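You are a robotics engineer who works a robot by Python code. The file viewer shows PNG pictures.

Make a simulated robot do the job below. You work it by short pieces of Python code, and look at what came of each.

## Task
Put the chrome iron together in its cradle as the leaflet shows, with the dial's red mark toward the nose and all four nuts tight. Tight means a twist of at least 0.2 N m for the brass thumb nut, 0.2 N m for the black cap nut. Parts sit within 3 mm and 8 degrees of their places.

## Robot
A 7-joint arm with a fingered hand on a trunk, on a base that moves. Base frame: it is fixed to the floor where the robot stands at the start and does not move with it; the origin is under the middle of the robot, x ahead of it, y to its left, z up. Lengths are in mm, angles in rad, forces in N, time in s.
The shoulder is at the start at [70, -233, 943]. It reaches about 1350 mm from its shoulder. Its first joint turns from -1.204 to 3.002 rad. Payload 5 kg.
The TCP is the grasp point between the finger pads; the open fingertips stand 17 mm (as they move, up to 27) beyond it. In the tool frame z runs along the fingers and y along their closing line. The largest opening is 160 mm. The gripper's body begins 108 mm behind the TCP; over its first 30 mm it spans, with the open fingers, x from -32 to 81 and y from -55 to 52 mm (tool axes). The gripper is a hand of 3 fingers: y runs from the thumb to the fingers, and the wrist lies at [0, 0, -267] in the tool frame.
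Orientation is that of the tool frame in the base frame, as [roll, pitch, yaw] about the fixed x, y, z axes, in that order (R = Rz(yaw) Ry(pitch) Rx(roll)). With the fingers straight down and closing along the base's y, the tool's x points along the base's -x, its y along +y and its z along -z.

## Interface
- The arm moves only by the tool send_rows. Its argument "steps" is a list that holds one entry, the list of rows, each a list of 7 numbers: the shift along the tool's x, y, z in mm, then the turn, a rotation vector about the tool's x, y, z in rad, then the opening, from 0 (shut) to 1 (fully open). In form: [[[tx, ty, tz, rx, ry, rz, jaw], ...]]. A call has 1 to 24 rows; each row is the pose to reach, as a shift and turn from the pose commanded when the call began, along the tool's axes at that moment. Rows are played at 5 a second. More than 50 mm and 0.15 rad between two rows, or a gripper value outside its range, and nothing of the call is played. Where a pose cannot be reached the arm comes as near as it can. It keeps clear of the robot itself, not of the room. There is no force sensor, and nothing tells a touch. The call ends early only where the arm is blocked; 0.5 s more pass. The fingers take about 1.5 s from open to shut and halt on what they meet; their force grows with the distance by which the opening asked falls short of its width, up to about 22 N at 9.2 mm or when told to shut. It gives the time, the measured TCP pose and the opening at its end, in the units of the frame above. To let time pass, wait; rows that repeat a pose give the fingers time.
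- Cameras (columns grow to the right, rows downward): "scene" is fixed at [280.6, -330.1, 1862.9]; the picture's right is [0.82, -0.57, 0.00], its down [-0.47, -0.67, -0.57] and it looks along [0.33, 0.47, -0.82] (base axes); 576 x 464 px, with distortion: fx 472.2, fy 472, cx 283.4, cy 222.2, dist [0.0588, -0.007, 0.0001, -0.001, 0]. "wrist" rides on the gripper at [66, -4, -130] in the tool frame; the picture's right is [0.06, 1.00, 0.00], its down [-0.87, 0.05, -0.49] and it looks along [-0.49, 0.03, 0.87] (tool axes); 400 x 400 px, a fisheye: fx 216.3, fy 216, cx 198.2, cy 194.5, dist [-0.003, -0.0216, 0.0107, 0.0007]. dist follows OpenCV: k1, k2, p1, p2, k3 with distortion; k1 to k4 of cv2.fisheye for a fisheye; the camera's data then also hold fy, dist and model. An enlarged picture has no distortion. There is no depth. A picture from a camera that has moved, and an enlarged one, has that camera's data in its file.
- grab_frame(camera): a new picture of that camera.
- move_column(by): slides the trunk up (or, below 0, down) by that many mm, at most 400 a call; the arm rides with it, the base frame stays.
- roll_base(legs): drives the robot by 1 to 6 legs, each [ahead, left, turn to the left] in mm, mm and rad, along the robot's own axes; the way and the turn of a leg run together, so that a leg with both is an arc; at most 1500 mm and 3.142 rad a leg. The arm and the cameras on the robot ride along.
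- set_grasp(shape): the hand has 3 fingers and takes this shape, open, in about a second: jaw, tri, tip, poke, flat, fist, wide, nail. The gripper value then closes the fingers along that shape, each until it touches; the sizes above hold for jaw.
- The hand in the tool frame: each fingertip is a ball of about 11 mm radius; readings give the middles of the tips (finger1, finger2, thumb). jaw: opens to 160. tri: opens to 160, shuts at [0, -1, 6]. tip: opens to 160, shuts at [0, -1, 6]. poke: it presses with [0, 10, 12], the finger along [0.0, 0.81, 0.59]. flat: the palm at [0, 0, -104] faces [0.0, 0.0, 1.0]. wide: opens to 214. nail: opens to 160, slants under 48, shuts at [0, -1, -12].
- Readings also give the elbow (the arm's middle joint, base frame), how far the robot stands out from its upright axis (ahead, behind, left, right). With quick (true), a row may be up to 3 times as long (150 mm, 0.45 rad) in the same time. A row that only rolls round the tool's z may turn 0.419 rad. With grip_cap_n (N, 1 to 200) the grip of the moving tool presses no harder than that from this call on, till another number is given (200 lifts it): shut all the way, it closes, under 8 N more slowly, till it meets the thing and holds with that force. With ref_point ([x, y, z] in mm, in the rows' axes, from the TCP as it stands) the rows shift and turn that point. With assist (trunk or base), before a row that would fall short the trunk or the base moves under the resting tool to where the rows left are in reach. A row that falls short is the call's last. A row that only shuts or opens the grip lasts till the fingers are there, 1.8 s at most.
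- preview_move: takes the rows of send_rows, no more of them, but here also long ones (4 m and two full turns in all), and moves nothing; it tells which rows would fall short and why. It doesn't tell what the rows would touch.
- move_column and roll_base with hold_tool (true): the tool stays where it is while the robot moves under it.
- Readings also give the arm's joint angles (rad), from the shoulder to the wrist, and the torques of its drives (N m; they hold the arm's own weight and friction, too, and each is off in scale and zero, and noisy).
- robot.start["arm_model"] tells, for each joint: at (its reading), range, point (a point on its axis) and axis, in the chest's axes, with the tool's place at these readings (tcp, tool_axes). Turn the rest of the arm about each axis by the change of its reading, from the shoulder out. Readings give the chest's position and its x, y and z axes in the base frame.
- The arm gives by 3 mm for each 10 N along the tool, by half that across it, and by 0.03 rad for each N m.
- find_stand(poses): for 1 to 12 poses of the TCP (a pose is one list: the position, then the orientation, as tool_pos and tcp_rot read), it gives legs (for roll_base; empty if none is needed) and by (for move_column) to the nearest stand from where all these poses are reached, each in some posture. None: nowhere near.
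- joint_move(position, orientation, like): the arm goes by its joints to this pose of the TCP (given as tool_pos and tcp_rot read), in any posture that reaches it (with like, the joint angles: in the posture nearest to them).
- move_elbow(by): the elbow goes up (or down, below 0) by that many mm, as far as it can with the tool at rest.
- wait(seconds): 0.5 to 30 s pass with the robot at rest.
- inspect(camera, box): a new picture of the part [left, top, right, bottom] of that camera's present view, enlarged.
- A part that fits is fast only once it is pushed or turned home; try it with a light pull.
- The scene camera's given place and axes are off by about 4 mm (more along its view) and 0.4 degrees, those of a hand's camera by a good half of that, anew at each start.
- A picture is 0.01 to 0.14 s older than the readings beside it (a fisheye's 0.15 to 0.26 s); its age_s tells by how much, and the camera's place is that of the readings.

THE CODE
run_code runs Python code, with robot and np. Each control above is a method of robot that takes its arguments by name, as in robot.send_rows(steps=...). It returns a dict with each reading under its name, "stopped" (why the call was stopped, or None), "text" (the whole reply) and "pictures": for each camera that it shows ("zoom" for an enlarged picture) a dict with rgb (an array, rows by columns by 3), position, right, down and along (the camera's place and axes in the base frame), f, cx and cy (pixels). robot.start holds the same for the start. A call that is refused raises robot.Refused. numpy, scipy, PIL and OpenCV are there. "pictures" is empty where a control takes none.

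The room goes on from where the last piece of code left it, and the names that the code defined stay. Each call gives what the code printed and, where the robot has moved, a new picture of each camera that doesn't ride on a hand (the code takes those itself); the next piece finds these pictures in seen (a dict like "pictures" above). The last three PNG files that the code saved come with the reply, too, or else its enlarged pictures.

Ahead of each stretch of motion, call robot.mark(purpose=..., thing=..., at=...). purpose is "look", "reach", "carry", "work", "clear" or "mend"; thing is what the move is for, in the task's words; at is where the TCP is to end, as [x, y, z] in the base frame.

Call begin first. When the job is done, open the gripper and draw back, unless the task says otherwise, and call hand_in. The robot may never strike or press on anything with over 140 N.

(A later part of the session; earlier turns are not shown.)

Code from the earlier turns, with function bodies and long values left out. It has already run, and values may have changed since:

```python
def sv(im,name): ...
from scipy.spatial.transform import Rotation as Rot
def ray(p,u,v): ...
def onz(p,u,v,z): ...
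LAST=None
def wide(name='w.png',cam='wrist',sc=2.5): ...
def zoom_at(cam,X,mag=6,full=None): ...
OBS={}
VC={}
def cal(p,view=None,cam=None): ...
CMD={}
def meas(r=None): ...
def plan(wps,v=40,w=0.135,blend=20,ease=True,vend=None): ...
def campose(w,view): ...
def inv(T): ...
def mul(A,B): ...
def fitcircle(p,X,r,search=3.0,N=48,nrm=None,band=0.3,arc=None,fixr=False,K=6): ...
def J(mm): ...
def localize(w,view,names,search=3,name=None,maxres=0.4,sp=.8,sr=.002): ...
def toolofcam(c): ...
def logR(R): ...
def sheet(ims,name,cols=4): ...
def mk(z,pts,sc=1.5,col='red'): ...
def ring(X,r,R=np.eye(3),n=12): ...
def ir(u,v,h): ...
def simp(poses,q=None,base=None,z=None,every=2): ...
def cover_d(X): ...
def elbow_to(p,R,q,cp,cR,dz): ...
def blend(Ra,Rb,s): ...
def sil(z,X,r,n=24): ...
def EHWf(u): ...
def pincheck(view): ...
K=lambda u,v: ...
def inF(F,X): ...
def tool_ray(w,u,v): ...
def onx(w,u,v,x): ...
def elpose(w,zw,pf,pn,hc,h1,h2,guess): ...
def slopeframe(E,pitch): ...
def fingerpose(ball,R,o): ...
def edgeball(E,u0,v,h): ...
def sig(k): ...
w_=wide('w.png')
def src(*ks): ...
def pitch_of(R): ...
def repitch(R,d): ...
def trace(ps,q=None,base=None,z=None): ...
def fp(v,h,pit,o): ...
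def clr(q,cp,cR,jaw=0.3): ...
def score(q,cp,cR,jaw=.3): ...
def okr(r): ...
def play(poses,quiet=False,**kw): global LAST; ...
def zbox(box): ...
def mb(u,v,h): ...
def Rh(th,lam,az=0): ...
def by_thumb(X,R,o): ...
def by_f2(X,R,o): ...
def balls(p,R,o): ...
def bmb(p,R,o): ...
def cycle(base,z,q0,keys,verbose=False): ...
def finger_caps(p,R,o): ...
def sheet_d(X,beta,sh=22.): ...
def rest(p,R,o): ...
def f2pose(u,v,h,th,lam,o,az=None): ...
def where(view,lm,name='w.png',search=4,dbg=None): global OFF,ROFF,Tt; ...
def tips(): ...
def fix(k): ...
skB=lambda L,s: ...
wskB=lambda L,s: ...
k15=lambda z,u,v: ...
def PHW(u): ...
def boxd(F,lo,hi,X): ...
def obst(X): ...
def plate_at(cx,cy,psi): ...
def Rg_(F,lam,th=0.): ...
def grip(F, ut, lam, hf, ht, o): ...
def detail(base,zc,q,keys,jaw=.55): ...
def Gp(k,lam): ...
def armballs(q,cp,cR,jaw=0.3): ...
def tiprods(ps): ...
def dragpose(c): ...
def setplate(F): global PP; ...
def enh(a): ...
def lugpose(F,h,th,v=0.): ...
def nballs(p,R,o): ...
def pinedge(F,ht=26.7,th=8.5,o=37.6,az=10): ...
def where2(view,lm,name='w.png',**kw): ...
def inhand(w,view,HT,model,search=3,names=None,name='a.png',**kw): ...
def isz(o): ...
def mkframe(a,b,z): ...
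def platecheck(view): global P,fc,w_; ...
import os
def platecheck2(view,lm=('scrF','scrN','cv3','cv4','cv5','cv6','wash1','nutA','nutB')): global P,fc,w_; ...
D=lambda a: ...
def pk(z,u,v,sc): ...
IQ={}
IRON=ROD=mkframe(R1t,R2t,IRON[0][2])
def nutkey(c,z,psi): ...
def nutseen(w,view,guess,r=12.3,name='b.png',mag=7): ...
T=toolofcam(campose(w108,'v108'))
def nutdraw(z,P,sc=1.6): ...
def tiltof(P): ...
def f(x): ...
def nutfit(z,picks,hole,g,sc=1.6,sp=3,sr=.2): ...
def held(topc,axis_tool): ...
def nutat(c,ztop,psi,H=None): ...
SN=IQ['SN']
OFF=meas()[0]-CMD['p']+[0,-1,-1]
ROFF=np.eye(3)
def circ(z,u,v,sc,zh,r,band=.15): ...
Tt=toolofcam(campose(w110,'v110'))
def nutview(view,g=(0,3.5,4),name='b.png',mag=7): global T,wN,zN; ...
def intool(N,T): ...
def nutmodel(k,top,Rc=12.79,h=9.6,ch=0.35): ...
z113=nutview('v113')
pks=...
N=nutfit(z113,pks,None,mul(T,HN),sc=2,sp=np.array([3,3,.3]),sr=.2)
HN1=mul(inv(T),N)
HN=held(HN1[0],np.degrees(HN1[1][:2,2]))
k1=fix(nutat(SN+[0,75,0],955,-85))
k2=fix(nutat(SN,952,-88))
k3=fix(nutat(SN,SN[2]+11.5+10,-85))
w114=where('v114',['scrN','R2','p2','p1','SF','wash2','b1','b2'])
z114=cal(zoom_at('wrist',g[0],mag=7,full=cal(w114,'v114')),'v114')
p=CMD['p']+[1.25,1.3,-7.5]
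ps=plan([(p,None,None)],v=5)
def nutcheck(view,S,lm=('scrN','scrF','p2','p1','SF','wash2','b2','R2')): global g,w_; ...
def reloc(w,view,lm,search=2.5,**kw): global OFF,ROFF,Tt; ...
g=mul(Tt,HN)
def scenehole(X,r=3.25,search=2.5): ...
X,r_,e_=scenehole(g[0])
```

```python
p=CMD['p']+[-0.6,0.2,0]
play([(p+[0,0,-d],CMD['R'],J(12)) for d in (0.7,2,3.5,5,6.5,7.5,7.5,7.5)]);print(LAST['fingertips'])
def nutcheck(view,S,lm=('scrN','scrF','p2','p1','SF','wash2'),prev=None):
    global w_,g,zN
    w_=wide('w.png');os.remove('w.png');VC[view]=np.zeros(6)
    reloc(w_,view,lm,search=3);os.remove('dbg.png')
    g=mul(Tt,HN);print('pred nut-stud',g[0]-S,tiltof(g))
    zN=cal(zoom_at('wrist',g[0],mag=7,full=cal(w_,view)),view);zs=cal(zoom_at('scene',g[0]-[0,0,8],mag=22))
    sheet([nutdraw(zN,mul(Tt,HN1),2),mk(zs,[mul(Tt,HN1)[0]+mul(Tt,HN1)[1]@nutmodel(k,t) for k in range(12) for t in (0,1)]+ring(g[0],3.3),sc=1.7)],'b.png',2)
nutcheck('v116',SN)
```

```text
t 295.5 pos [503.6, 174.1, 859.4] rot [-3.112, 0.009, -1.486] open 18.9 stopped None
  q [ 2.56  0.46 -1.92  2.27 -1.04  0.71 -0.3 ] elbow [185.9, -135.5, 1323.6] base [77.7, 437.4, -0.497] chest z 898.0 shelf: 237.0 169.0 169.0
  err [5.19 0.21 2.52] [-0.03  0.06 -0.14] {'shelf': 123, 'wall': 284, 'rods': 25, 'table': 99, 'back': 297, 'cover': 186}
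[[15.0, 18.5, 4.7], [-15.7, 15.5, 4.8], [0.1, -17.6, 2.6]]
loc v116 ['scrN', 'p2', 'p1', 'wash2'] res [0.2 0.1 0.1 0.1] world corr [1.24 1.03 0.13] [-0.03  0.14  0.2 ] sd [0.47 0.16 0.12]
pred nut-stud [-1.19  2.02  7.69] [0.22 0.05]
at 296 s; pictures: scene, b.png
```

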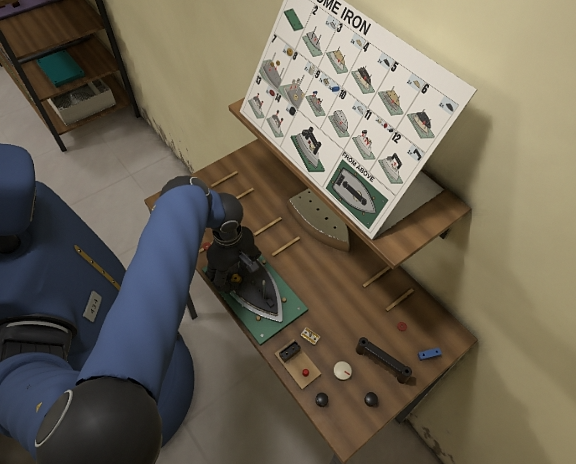

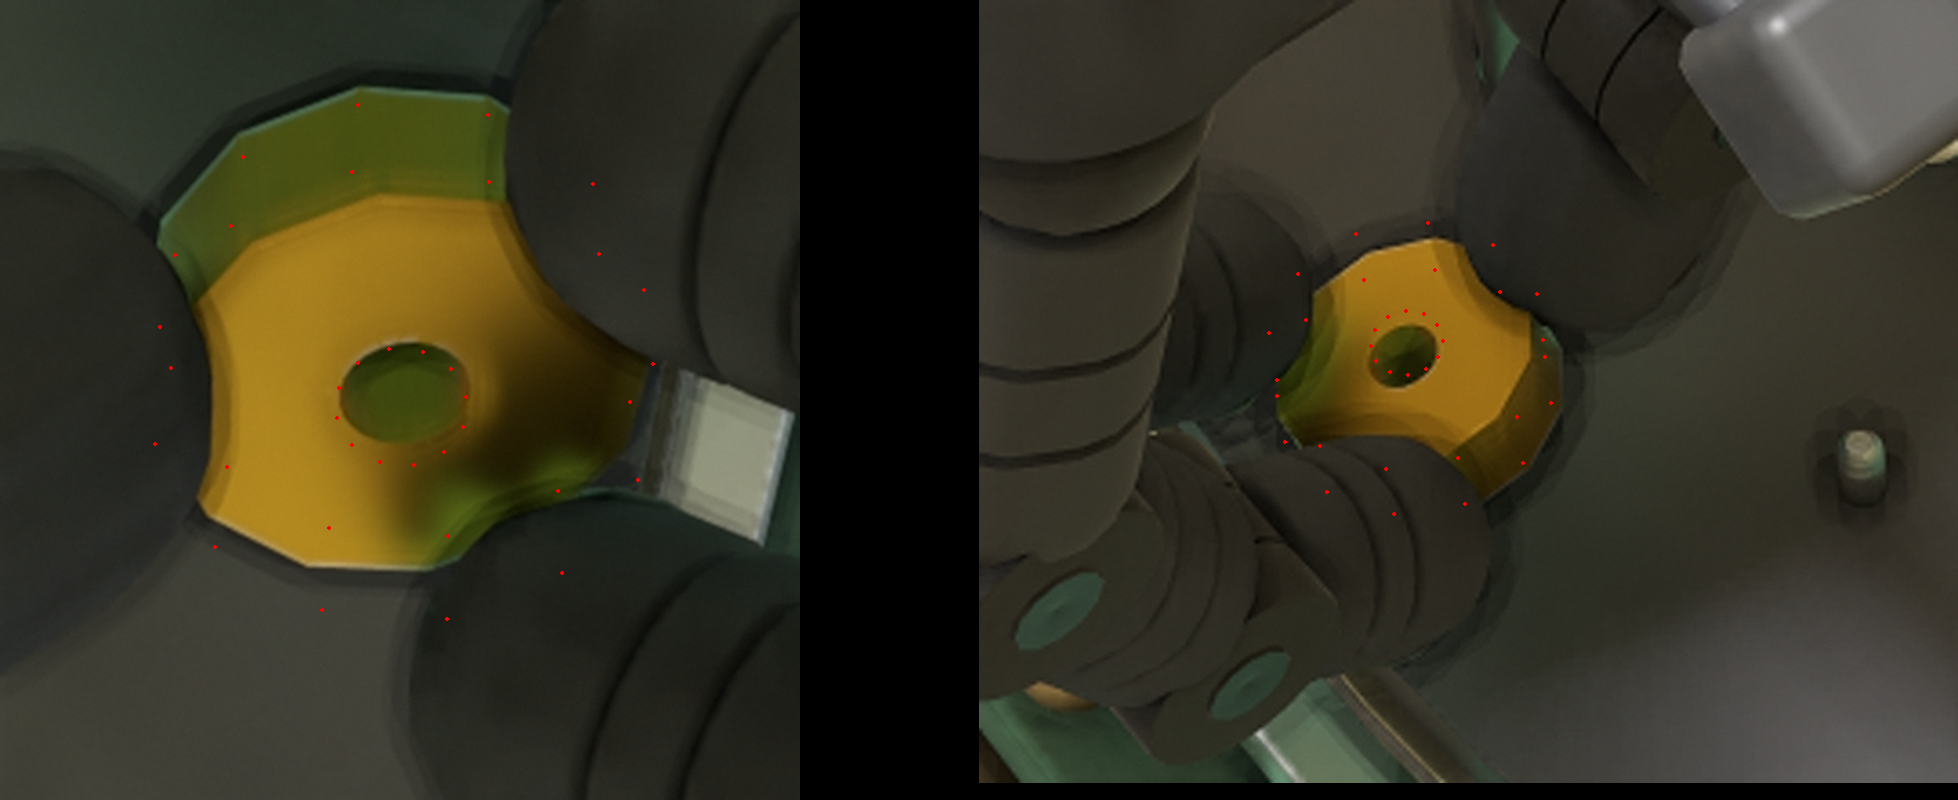

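```python
pks=[(0,1,503,203),(1,1,377,196),(2,1,255,240),(5,1,205,513),(6,1,305,566),(7,1,433,569),(0,0,490,95),(1,0,358,87),(2,0,237,134),(3,0,160,218)]
N=nutfit(zN,pks,(404,392),mul(Tt,HN1),sc=2,sp=np.array([3,3,3]),sr=.5);intool(N,Tt)
print('top',N[0]-SN,'bottom',N[0]-11.55*N[1][:,2]-SN)
zs=cal(zoom_at('scene',N[0]-[0,0,8],mag=22))
sheet([nutdraw(zN,N,1.8),nutdraw(zs,N,1.5)],'b.png',2)
```

```text
fit n 11 res [5.8 2.1 5.  2.5 2.6 4.1 2.  0.7 1.  1.7 1. ] sd [0.02 0.14 0.3 ] [0.23 0.25 0.11]
tilt [-8.82 12.97] in tool [-0.36  4.51  7.08] axis in tool [-14.17   6.19]
top [-1.38  2.41  5.71] bottom [ 0.4  -0.21 -5.4 ]
at 296 s; pictures: b.png
```

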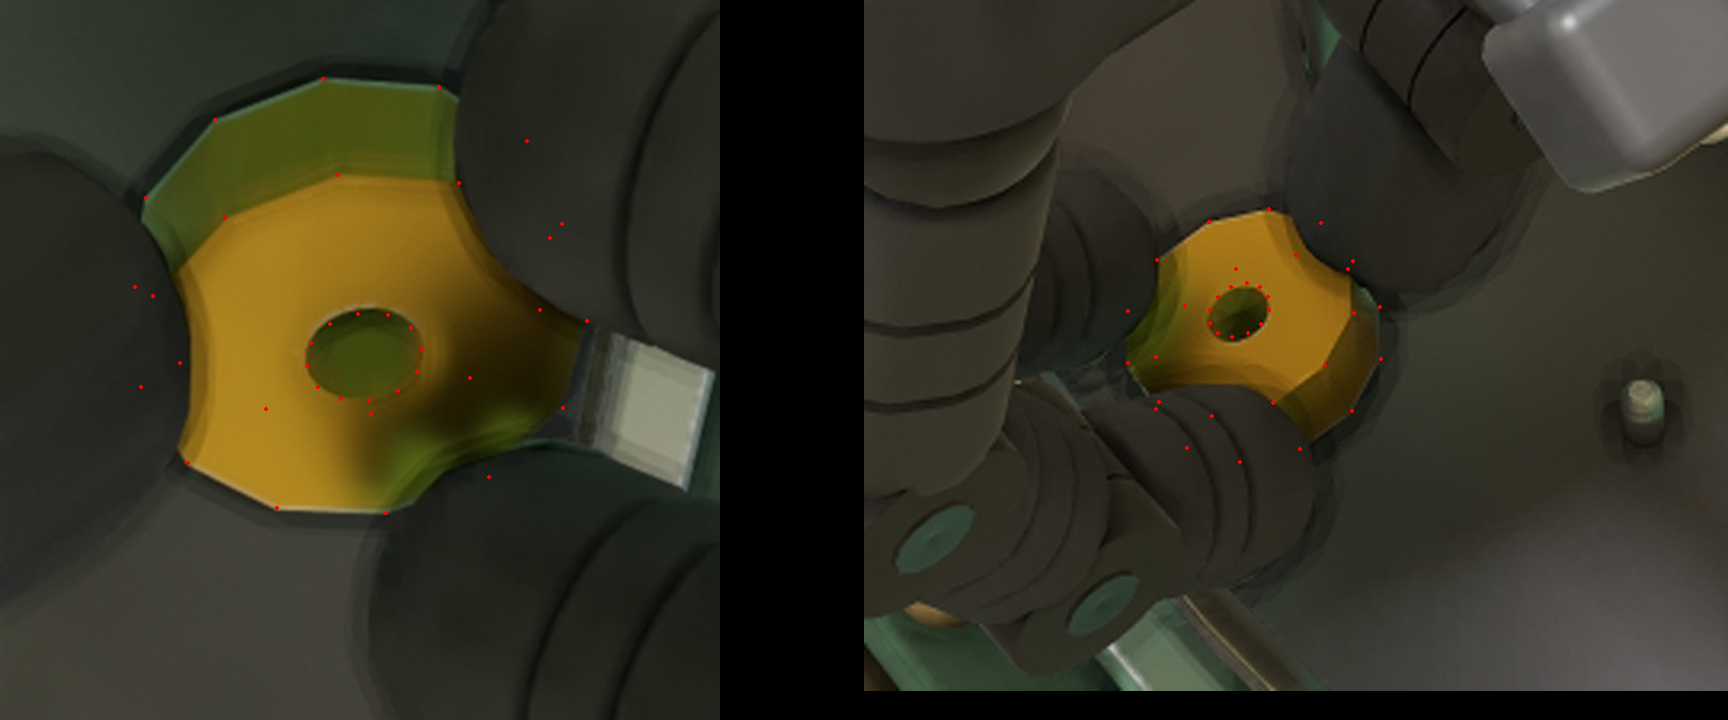

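```python
p=CMD['p']+[1.0,-1.8,0]
play([(CMD['p']+[.6,-1.1,0],CMD['R'],J(12)),(p,CMD['R'],J(16)),(p,CMD['R'],J(22)),(p,CMD['R'],J(26)),(p,CMD['R'],J(26)),(p,CMD['R'],J(26))]);print(LAST['fingertips'])
nutcheck('v117',SN)
```

```text
t 297.4 pos [504.2, 171.9, 857.3] rot [-3.112, 0.009, -1.486] open 26.1 stopped None
  q [ 2.56  0.47 -1.93  2.27 -1.05  0.71 -0.3 ] elbow [187.1, -135.7, 1323.4] base [77.7, 437.4, -0.497] chest z 898.0 shelf: 234.0 167.0 167.0
  err [ 4.79 -0.19  0.42] [-0.03  0.06 -0.14] {'shelf': 121, 'wall': 283, 'rods': 28, 'table': 97, 'back': 297, 'cover': 185}
[[14.6, 22.7, 7.0], [-15.6, 22.1, 5.9], [0.5, -24.6, 4.0]]
loc v117 ['scrN', 'p2', 'p1', 'wash2'] res [0.1 0.2 0.2 0.1] world corr [1.01 0.59 0.47] [-0.01  0.13  0.13] sd [0.46 0.16 0.12]
pred nut-stud [ 0.07 -0.11  6.48] [0.2  0.09]
at 297 s; pictures: scene, b.png
```

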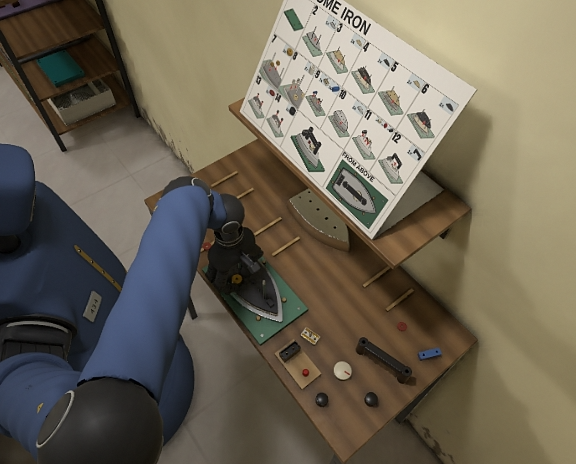

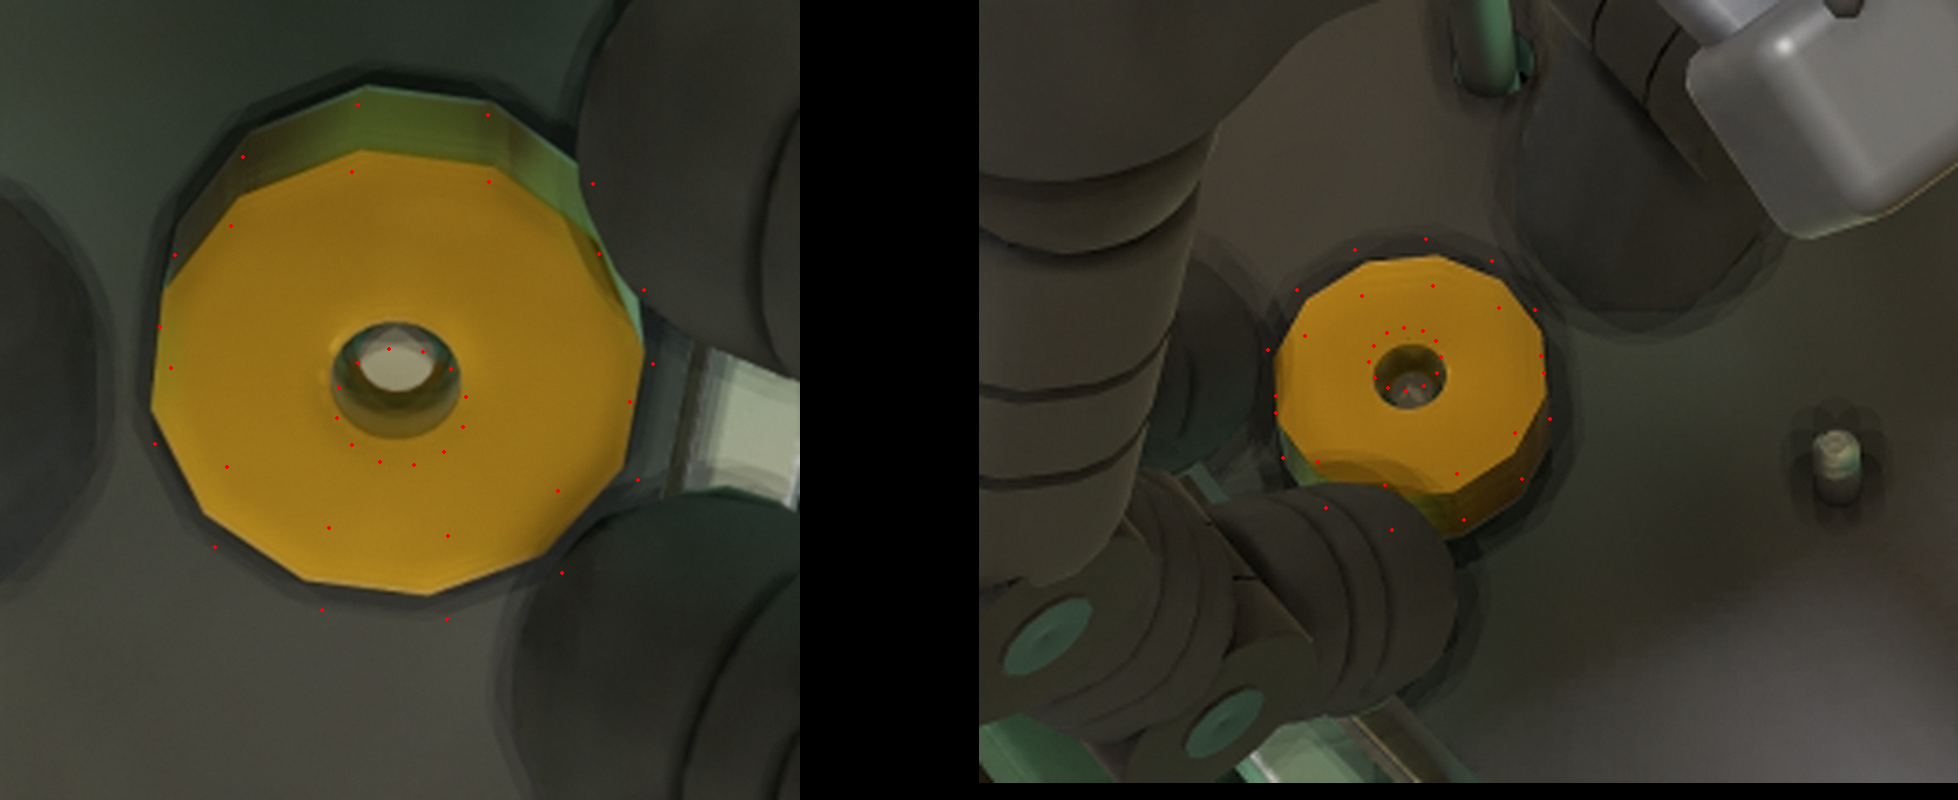

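```python
def nuttop(w,view,guess,scene=True,show_=None):
    z=cal(zoom_at('wrist',guess,mag=7,full=cal(w,view)),view);f=fitcircle(z,guess,3.3,search=2.5,band=.2)
    o,d=ray(z,*f['uv']);s=((guess[:2]-o[:2])@d[:2])/(d[:2]@d[:2]);Xw=o+s*d
    msg='wrist: h %.2f lat %.2f r %.2f e %.2f'%(Xw[2]-IRON[0][2],np.linalg.norm((Xw-guess)[:2]),f['r'],f['res'])
    ims=[mk(z,ring(Xw,3.3),sc=1.6)]
    if scene:
        zs=cal(zoom_at('scene',guess,mag=22));f2=fitcircle(zs,guess,3.3,search=2.5,band=.2);o,d=ray(zs,*f2['uv']);s=((guess[:2]-o[:2])@d[:2])/(d[:2]@d[:2]);Xs=o+s*d
        msg+=' | scene: h %.2f lat %.2f r %.2f e %.2f'%(Xs[2]-IRON[0][2],np.linalg.norm((Xs-guess)[:2]),f2['r'],f2['res']);ims.append(mk(zs,ring(Xs,3.3),sc=1.4))
    print(msg);sheet(ims,'b.png',2);return Xw
nuttop(w_,'v117',SN+[0,0,3])
ZG=IRON[0][2]+13.2+16.4
def nk(S,z,psi,y=4.0): R=D(psi);return fix((np.r_[S[:2],z]-R@[0,y,0],R))
robot.mark(purpose='work',thing='brass thumb nut',at=[float(x) for x in (SN[0]+4,SN[1],ZG)])
k=nk(SN,ZG,-78,3.3)
ps=plan([k+(J(27),)],v=6)
k=nk(SN,ZG,-78)
ps+=[k+(J(16),),k+(J(4),),k+(J(0),)]
ps+=[nk(SN,ZG,a)+(0.,) for a in np.linspace(-78,-158,11)[1:]];ps+=[ps[-1]]*2
print(tiprods(ps))
r=play(ps,grip_cap_n=200);print(r['fingertips'],r['joint torques'])
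w118=wide('w.png')
```

```text
wrist: h 28.92 lat 0.40 r 3.37 e 0.16 | scene: h 28.48 lat 0.28 r 3.36 e 0.18
10
t 301.5 pos [503.6, 166.3, 852.1] rot [3.141, 0.003, -2.756] open 15.9 stopped None
  q [ 2.5   0.47 -1.88  2.26 -1.13  0.71  0.94] elbow [206.7, -149.5, 1304.2] base [77.7, 437.4, -0.497] chest z 897.1 shelf: 227.0 163.0 163.0
  err [ 6.92 -1.85  2.92] [0.01 0.05 0.01] {'shelf': 117, 'wall': 321, 'rods': -9, 'table': 89, 'back': 302, 'cover': 247}
[[14.9, 17.4, 4.5], [-15.2, 18.0, 5.0], [0.3, -14.6, 4.3]] [32.7, -3.59, 12.77, -13.01, 0.72, -0.32, -0.22]
at 302 s; pictures: scene, b.png, w.png
```

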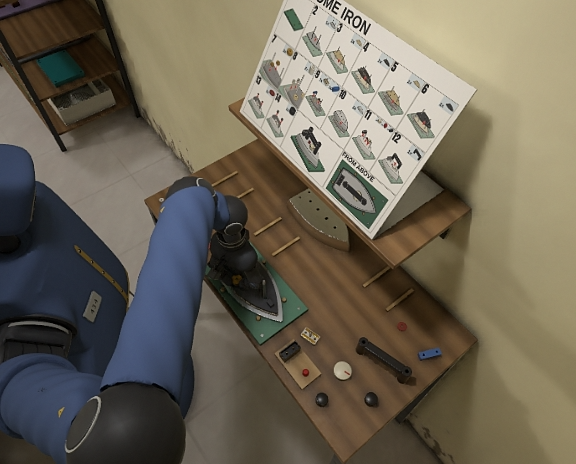

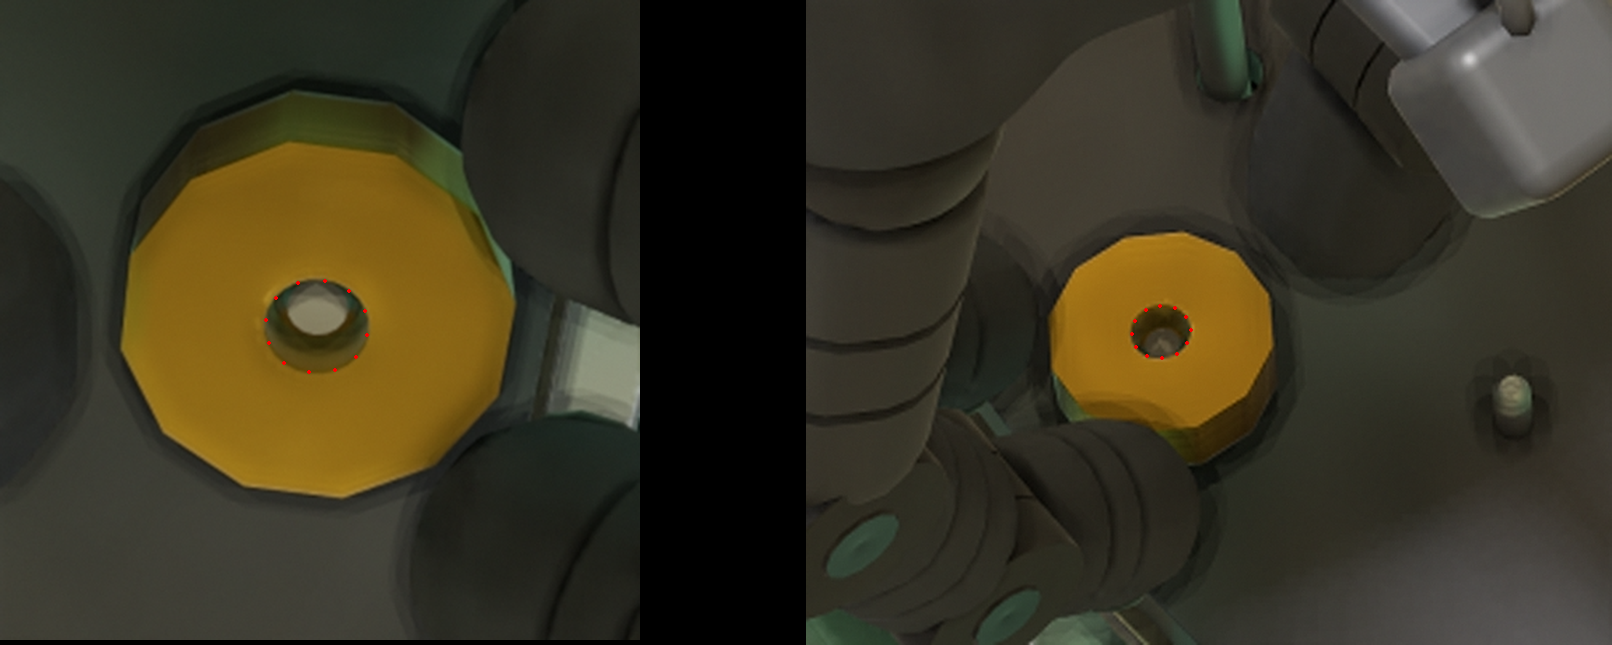

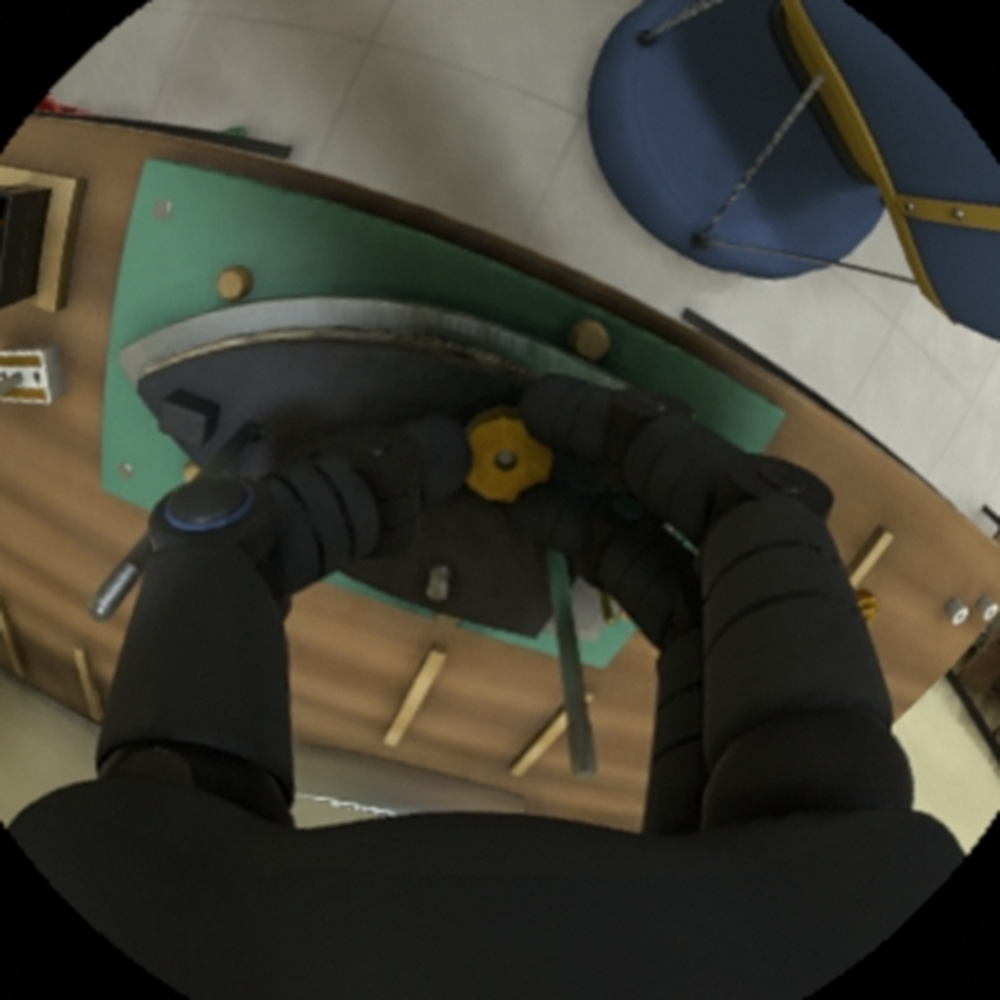

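```python
OFF0,ROFF0=OFF.copy(),ROFF.copy()
VC['v118']=np.zeros(6);reloc(w118,'v118',['scrN','scrF','SF','b1','b2','R1'],search=3)
X=nuttop(w118,'v118',SN+[0,0,2.5]);print(Tt[0],Tt[1].T@(X-Tt[0]),OFF0,OFF)
```

```text
loc v118 ['scrN', 'scrF', 'SF', 'b1', 'b2', 'R1'] res [0.4 0.3 0.6 0.2 0.2 0.4] world corr [ 0.51 -0.95  1.06] [-0.02  0.21  0.25] sd [0.09 0.23 0.09]
wrist: h 28.67 lat 0.21 r 3.37 e 0.18 | scene: h 28.12 lat 0.09 r 3.40 e 0.47
[502.8  167.15 850.24] [0.07 5.53 2.12] [ 5.35  0.56 -0.12] [ 6.12 -1.    1.06]
at 302 s; pictures: dbg.png, b.png
```

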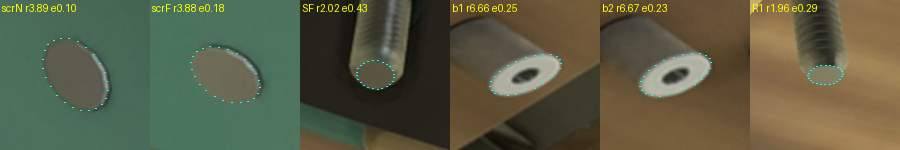

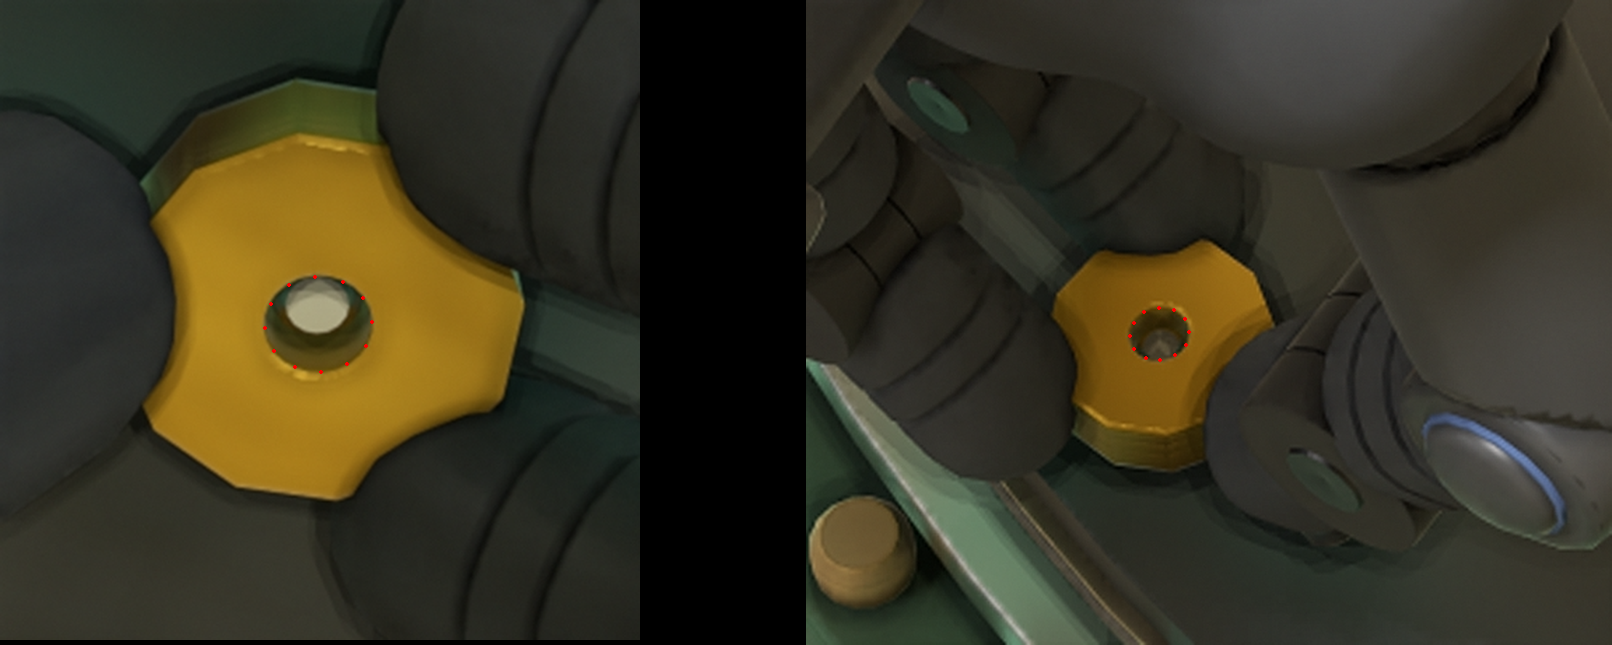

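```python
OFF=np.array([5.8,-.3,.7]);ROFF=Rot.from_rotvec(np.radians([0,.2,.15])).as_matrix()
def stroke(S,a0,a1,z,n=8,lift=8,op=28,y=4.3,yo=2.5,first=False):
    ps=[]
    if not first:
        ps+=[nk(S,z,a1,y)+(J(op-6),),nk(S,z+3,a1,yo)+(J(op),)]
        ss=(1-np.cos(np.linspace(0,np.pi,7)[1:]))/2
        for s_,dz in zip(ss,(lift-1,lift,lift,lift,lift-2,3)): ps.append(nk(S,z+dz,a1+(a0-a1)*s_,yo)+(J(op),))
    ps+=[nk(S,z,a0,(y+yo)/2)+(J(op-8),),nk(S,z,a0,y)+(J(6),),nk(S,z,a0,y)+(0.,)]
    t=np.linspace(0,1,n+1)[1:];ss=0.6*t+0.4*(1-np.cos(np.pi*t))/2
    ps+=[nk(S,z,a0+(a1-a0)*s_,y)+(0.,) for s_ in ss]+[nk(S,z,a1,y)+(0.,)]
    return ps
def dostroke(S,a0,a1,z,**kw):
    r=play(stroke(S,a0,a1,z,**kw),quiet=True,quick=True);p,R=meas(r)
    print('t',r['clock'],'err',p-CMD['p'],np.degrees(logR(R@CMD['R'].T)),'open',r['opening'],r['fingertips'],'tq7',r['joint torques'][6]);return r
for i in range(2): r=dostroke(SN,-75,-162,ZG)
def strokecheck(view,S,h,lm=('scrN','scrF','SF','b1','b2','R1')):
    global OFF,ROFF,w_
    o,ro=OFF,ROFF;w_=wide('w.png');os.remove('w.png');VC[view]=np.zeros(6);reloc(w_,view,lm,search=3);os.remove('dbg.png')
    X=nuttop(w_,view,S+[0,0,h]);print('tool',Tt[0],'nut in tool',Tt[1].T@(X-Tt[0]),'OFF',OFF);OFF,ROFF=o,ro
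strokecheck('v119',SN,2)
```

```text
t 306.2 err [ 6.65 -1.63  1.65] [-0.11  0.05  0.06] open 8.8 [[15.2, 12.9, 4.5], [-14.8, 5.2, 2.2], [-0.5, -11.8, 3.2]] tq7 -0.17
t 311.9 err [ 7.95 -2.23  3.35] [ 0.43 -0.08 -0.28] open 7.0 [[15.1, 14.9, 6.4], [-15.0, -1.0, -1.2], [-0.5, -11.8, 3.2]] tq7 -0.23
loc v119 ['scrN', 'scrF', 'SF', 'b2', 'R1'] res [0.9 0.4 1.1 1.9 0.3] world corr [ 0.23 -1.13 -0.46] [ 0.08  0.21 -0.16] sd [0.11 0.26 0.1 ]
wrist: h 27.89 lat 0.05 r 3.37 e 0.31 | scene: h 27.52 lat 0.59 r 3.67 e 1.23
tool [502.98 166.86 851.11] nut in tool [0.66 5.97 3.81] OFF [ 6.92 -1.78  2.76]
at 313 s; pictures: scene, b.png
```

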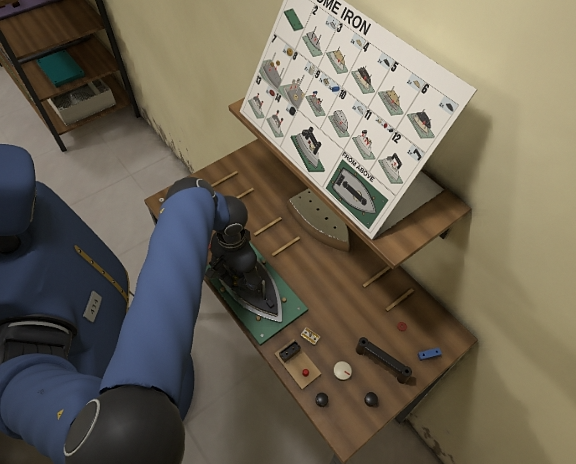

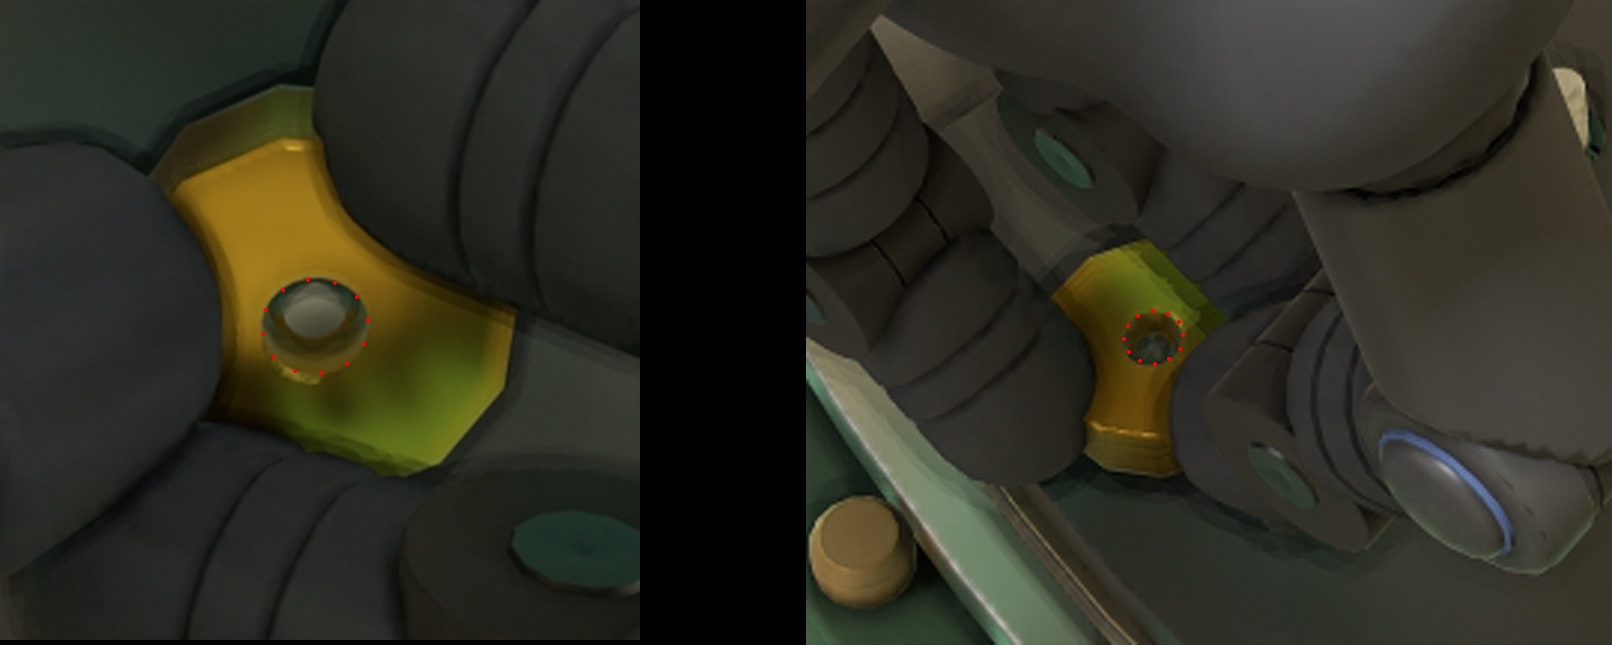

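```python
def stroke(S,a0,a1,z,n=8,lift=8,op=28,y=4.0,yo=2.5,first=False,cl=11,hold=1):
    ps=[]
    if not first:
        ps+=[nk(S,z,a1,y)+(J(op-5),),nk(S,z+3,a1,yo)+(J(op),)]
        ss=(1-np.cos(np.linspace(0,np.pi,7)[1:]))/2
        for s_,dz in zip(ss,(lift-1,lift,lift,lift,lift-3,1)): ps.append(nk(S,z+dz,a1+(a0-a1)*s_,yo)+(J(op),))
    ps+=[nk(S,z,a0,(y+yo)/2)+(J(op-6),),nk(S,z,a0,y)+(J(15),),nk(S,z,a0,y)+(J(cl),)]
    t=np.linspace(0,1,n+1)[1:];ss=0.6*t+0.4*(1-np.cos(np.pi*t))/2
    ps+=[nk(S,z,a0+(a1-a0)*s_,y)+(J(cl),) for s_ in ss]+[nk(S,z,a1,y)+(J(cl),)]*hold
    return ps
def dostroke(S,a0,a1,z,cap=12,**kw):
    r=play(stroke(S,a0,a1,z,**kw),quiet=True,quick=True,grip_cap_n=cap);p,R=meas(r)
    print('t',r['clock'],'err',p-CMD['p'],np.degrees(logR(R@CMD['R'].T)),'open',r['opening'],r['fingertips'],'tq7',r['joint torques'][6]);return r
OFF=np.array([6.0,-1.0,1.4])
for i in range(3):
    r=dostroke(SN,-75,-162,ZG)
    if r['joint torques'][6]>-0.05: break
strokecheck('v120',SN,1)
```

```text
t 317.0 err [ 4.84 -2.32  2.75] [-0.45 -0.   -0.28] open 12.1 [[14.0, 11.7, 5.2], [-14.6, 17.6, 4.6], [0.5, -13.9, 4.3]] tq7 -0.17
t 321.9 err [ 7.24 -2.22  4.15] [-0.22 -0.17  0.06] open 13.7 [[15.0, 18.0, 5.4], [-14.3, 13.7, 6.0], [0.2, -16.6, 4.4]] tq7 -0.03
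loc v120 ['scrN', 'scrF', 'SF', 'b2', 'R1'] res [0.7 1.2 6.6 2.1 0.3] world corr [0.05 0.56 1.13] [ 0.16  0.18 -0.13] sd [0.11 0.27 0.11]
wrist: h 28.54 lat 2.35 r 3.40 e 0.21 | scene: h 26.81 lat 0.82 r 3.37 e 0.22
tool [501.67 169.17 852.24] nut in tool [0.32 5.79 4.23] OFF [ 5.9  -0.45  4.59]
at 324 s; pictures: scene, b.png
```

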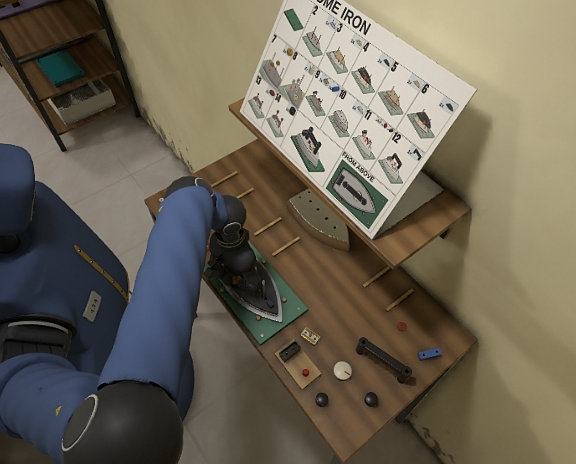

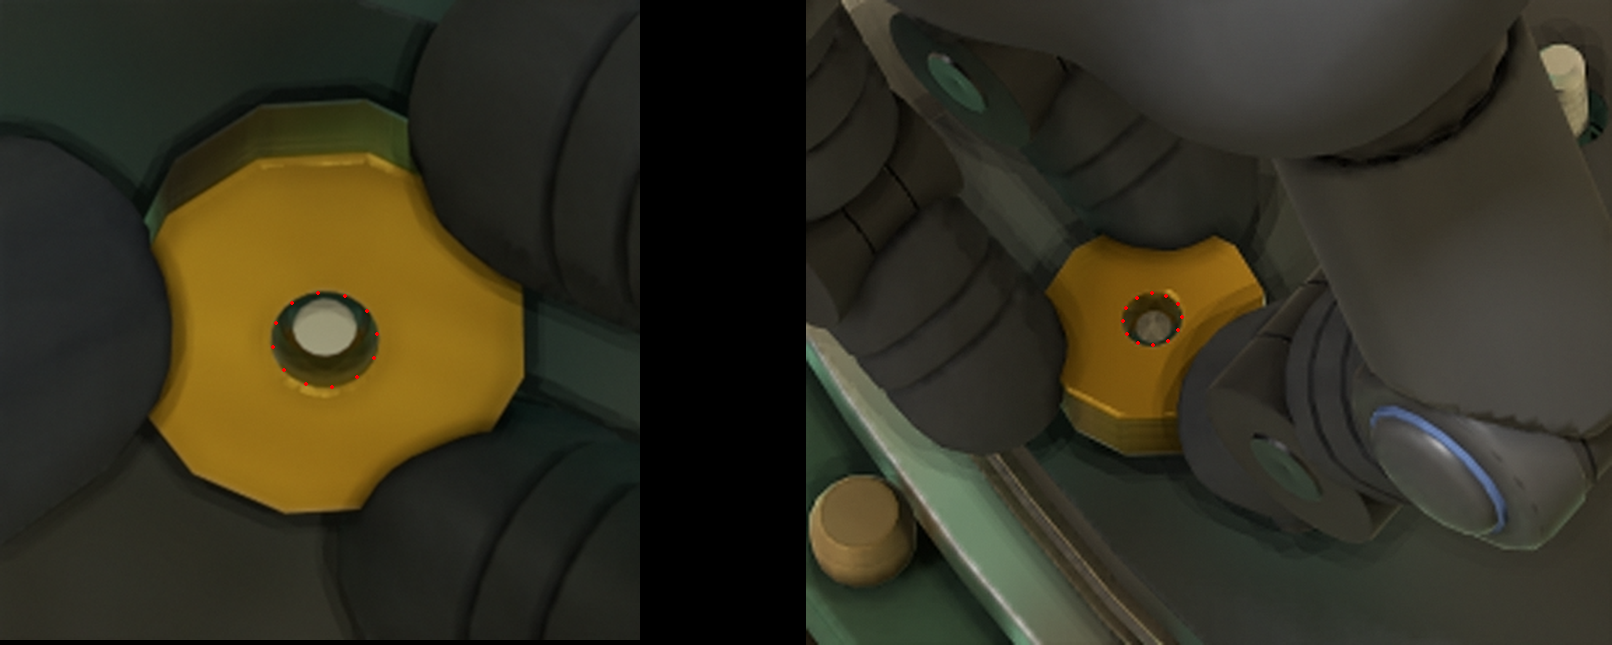

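```python
w120=wide('w.png');o,ro=OFF,ROFF;VC['v120']=np.zeros(6);reloc(w120,'v120',['scrN','scrF','b1','b2'],search=3);print('OFF',OFF);OFF,ROFF=o,ro;os.remove('dbg.png')
fc=cal(w120,'v120')
ims=[mk(cal(zoom_at('wrist',IQ[n],mag=12,full=fc),'v120'),ring(IQ[n],1.75),sc=1.1) for n in ('SN','SF','R1','R2')]
ims+=[mk(cal(zoom_at('scene',X,mag=22)),ring(X,1.75),sc=.77) for X in (IQ['SN'],IQ['SF'],IQ['R2'],IQ['p2'])]
sheet(ims,'b.png',4)
sv(mk(cal(zoom_at('scene',ir(55,0,20),mag=5.5)),[],sc=1.8),'a.png')
```

```text
loc v120 ['scrN', 'scrF', 'b2'] res [0.1 0.1 0. ] world corr [-0.23 -1.05 -0.61] [-0.06 -0.1  -0.04] sd [0.55 0.6  0.22]
OFF [ 5.45 -0.64  3.04]
at 324 s; pictures: w.png, b.png, a.png
```

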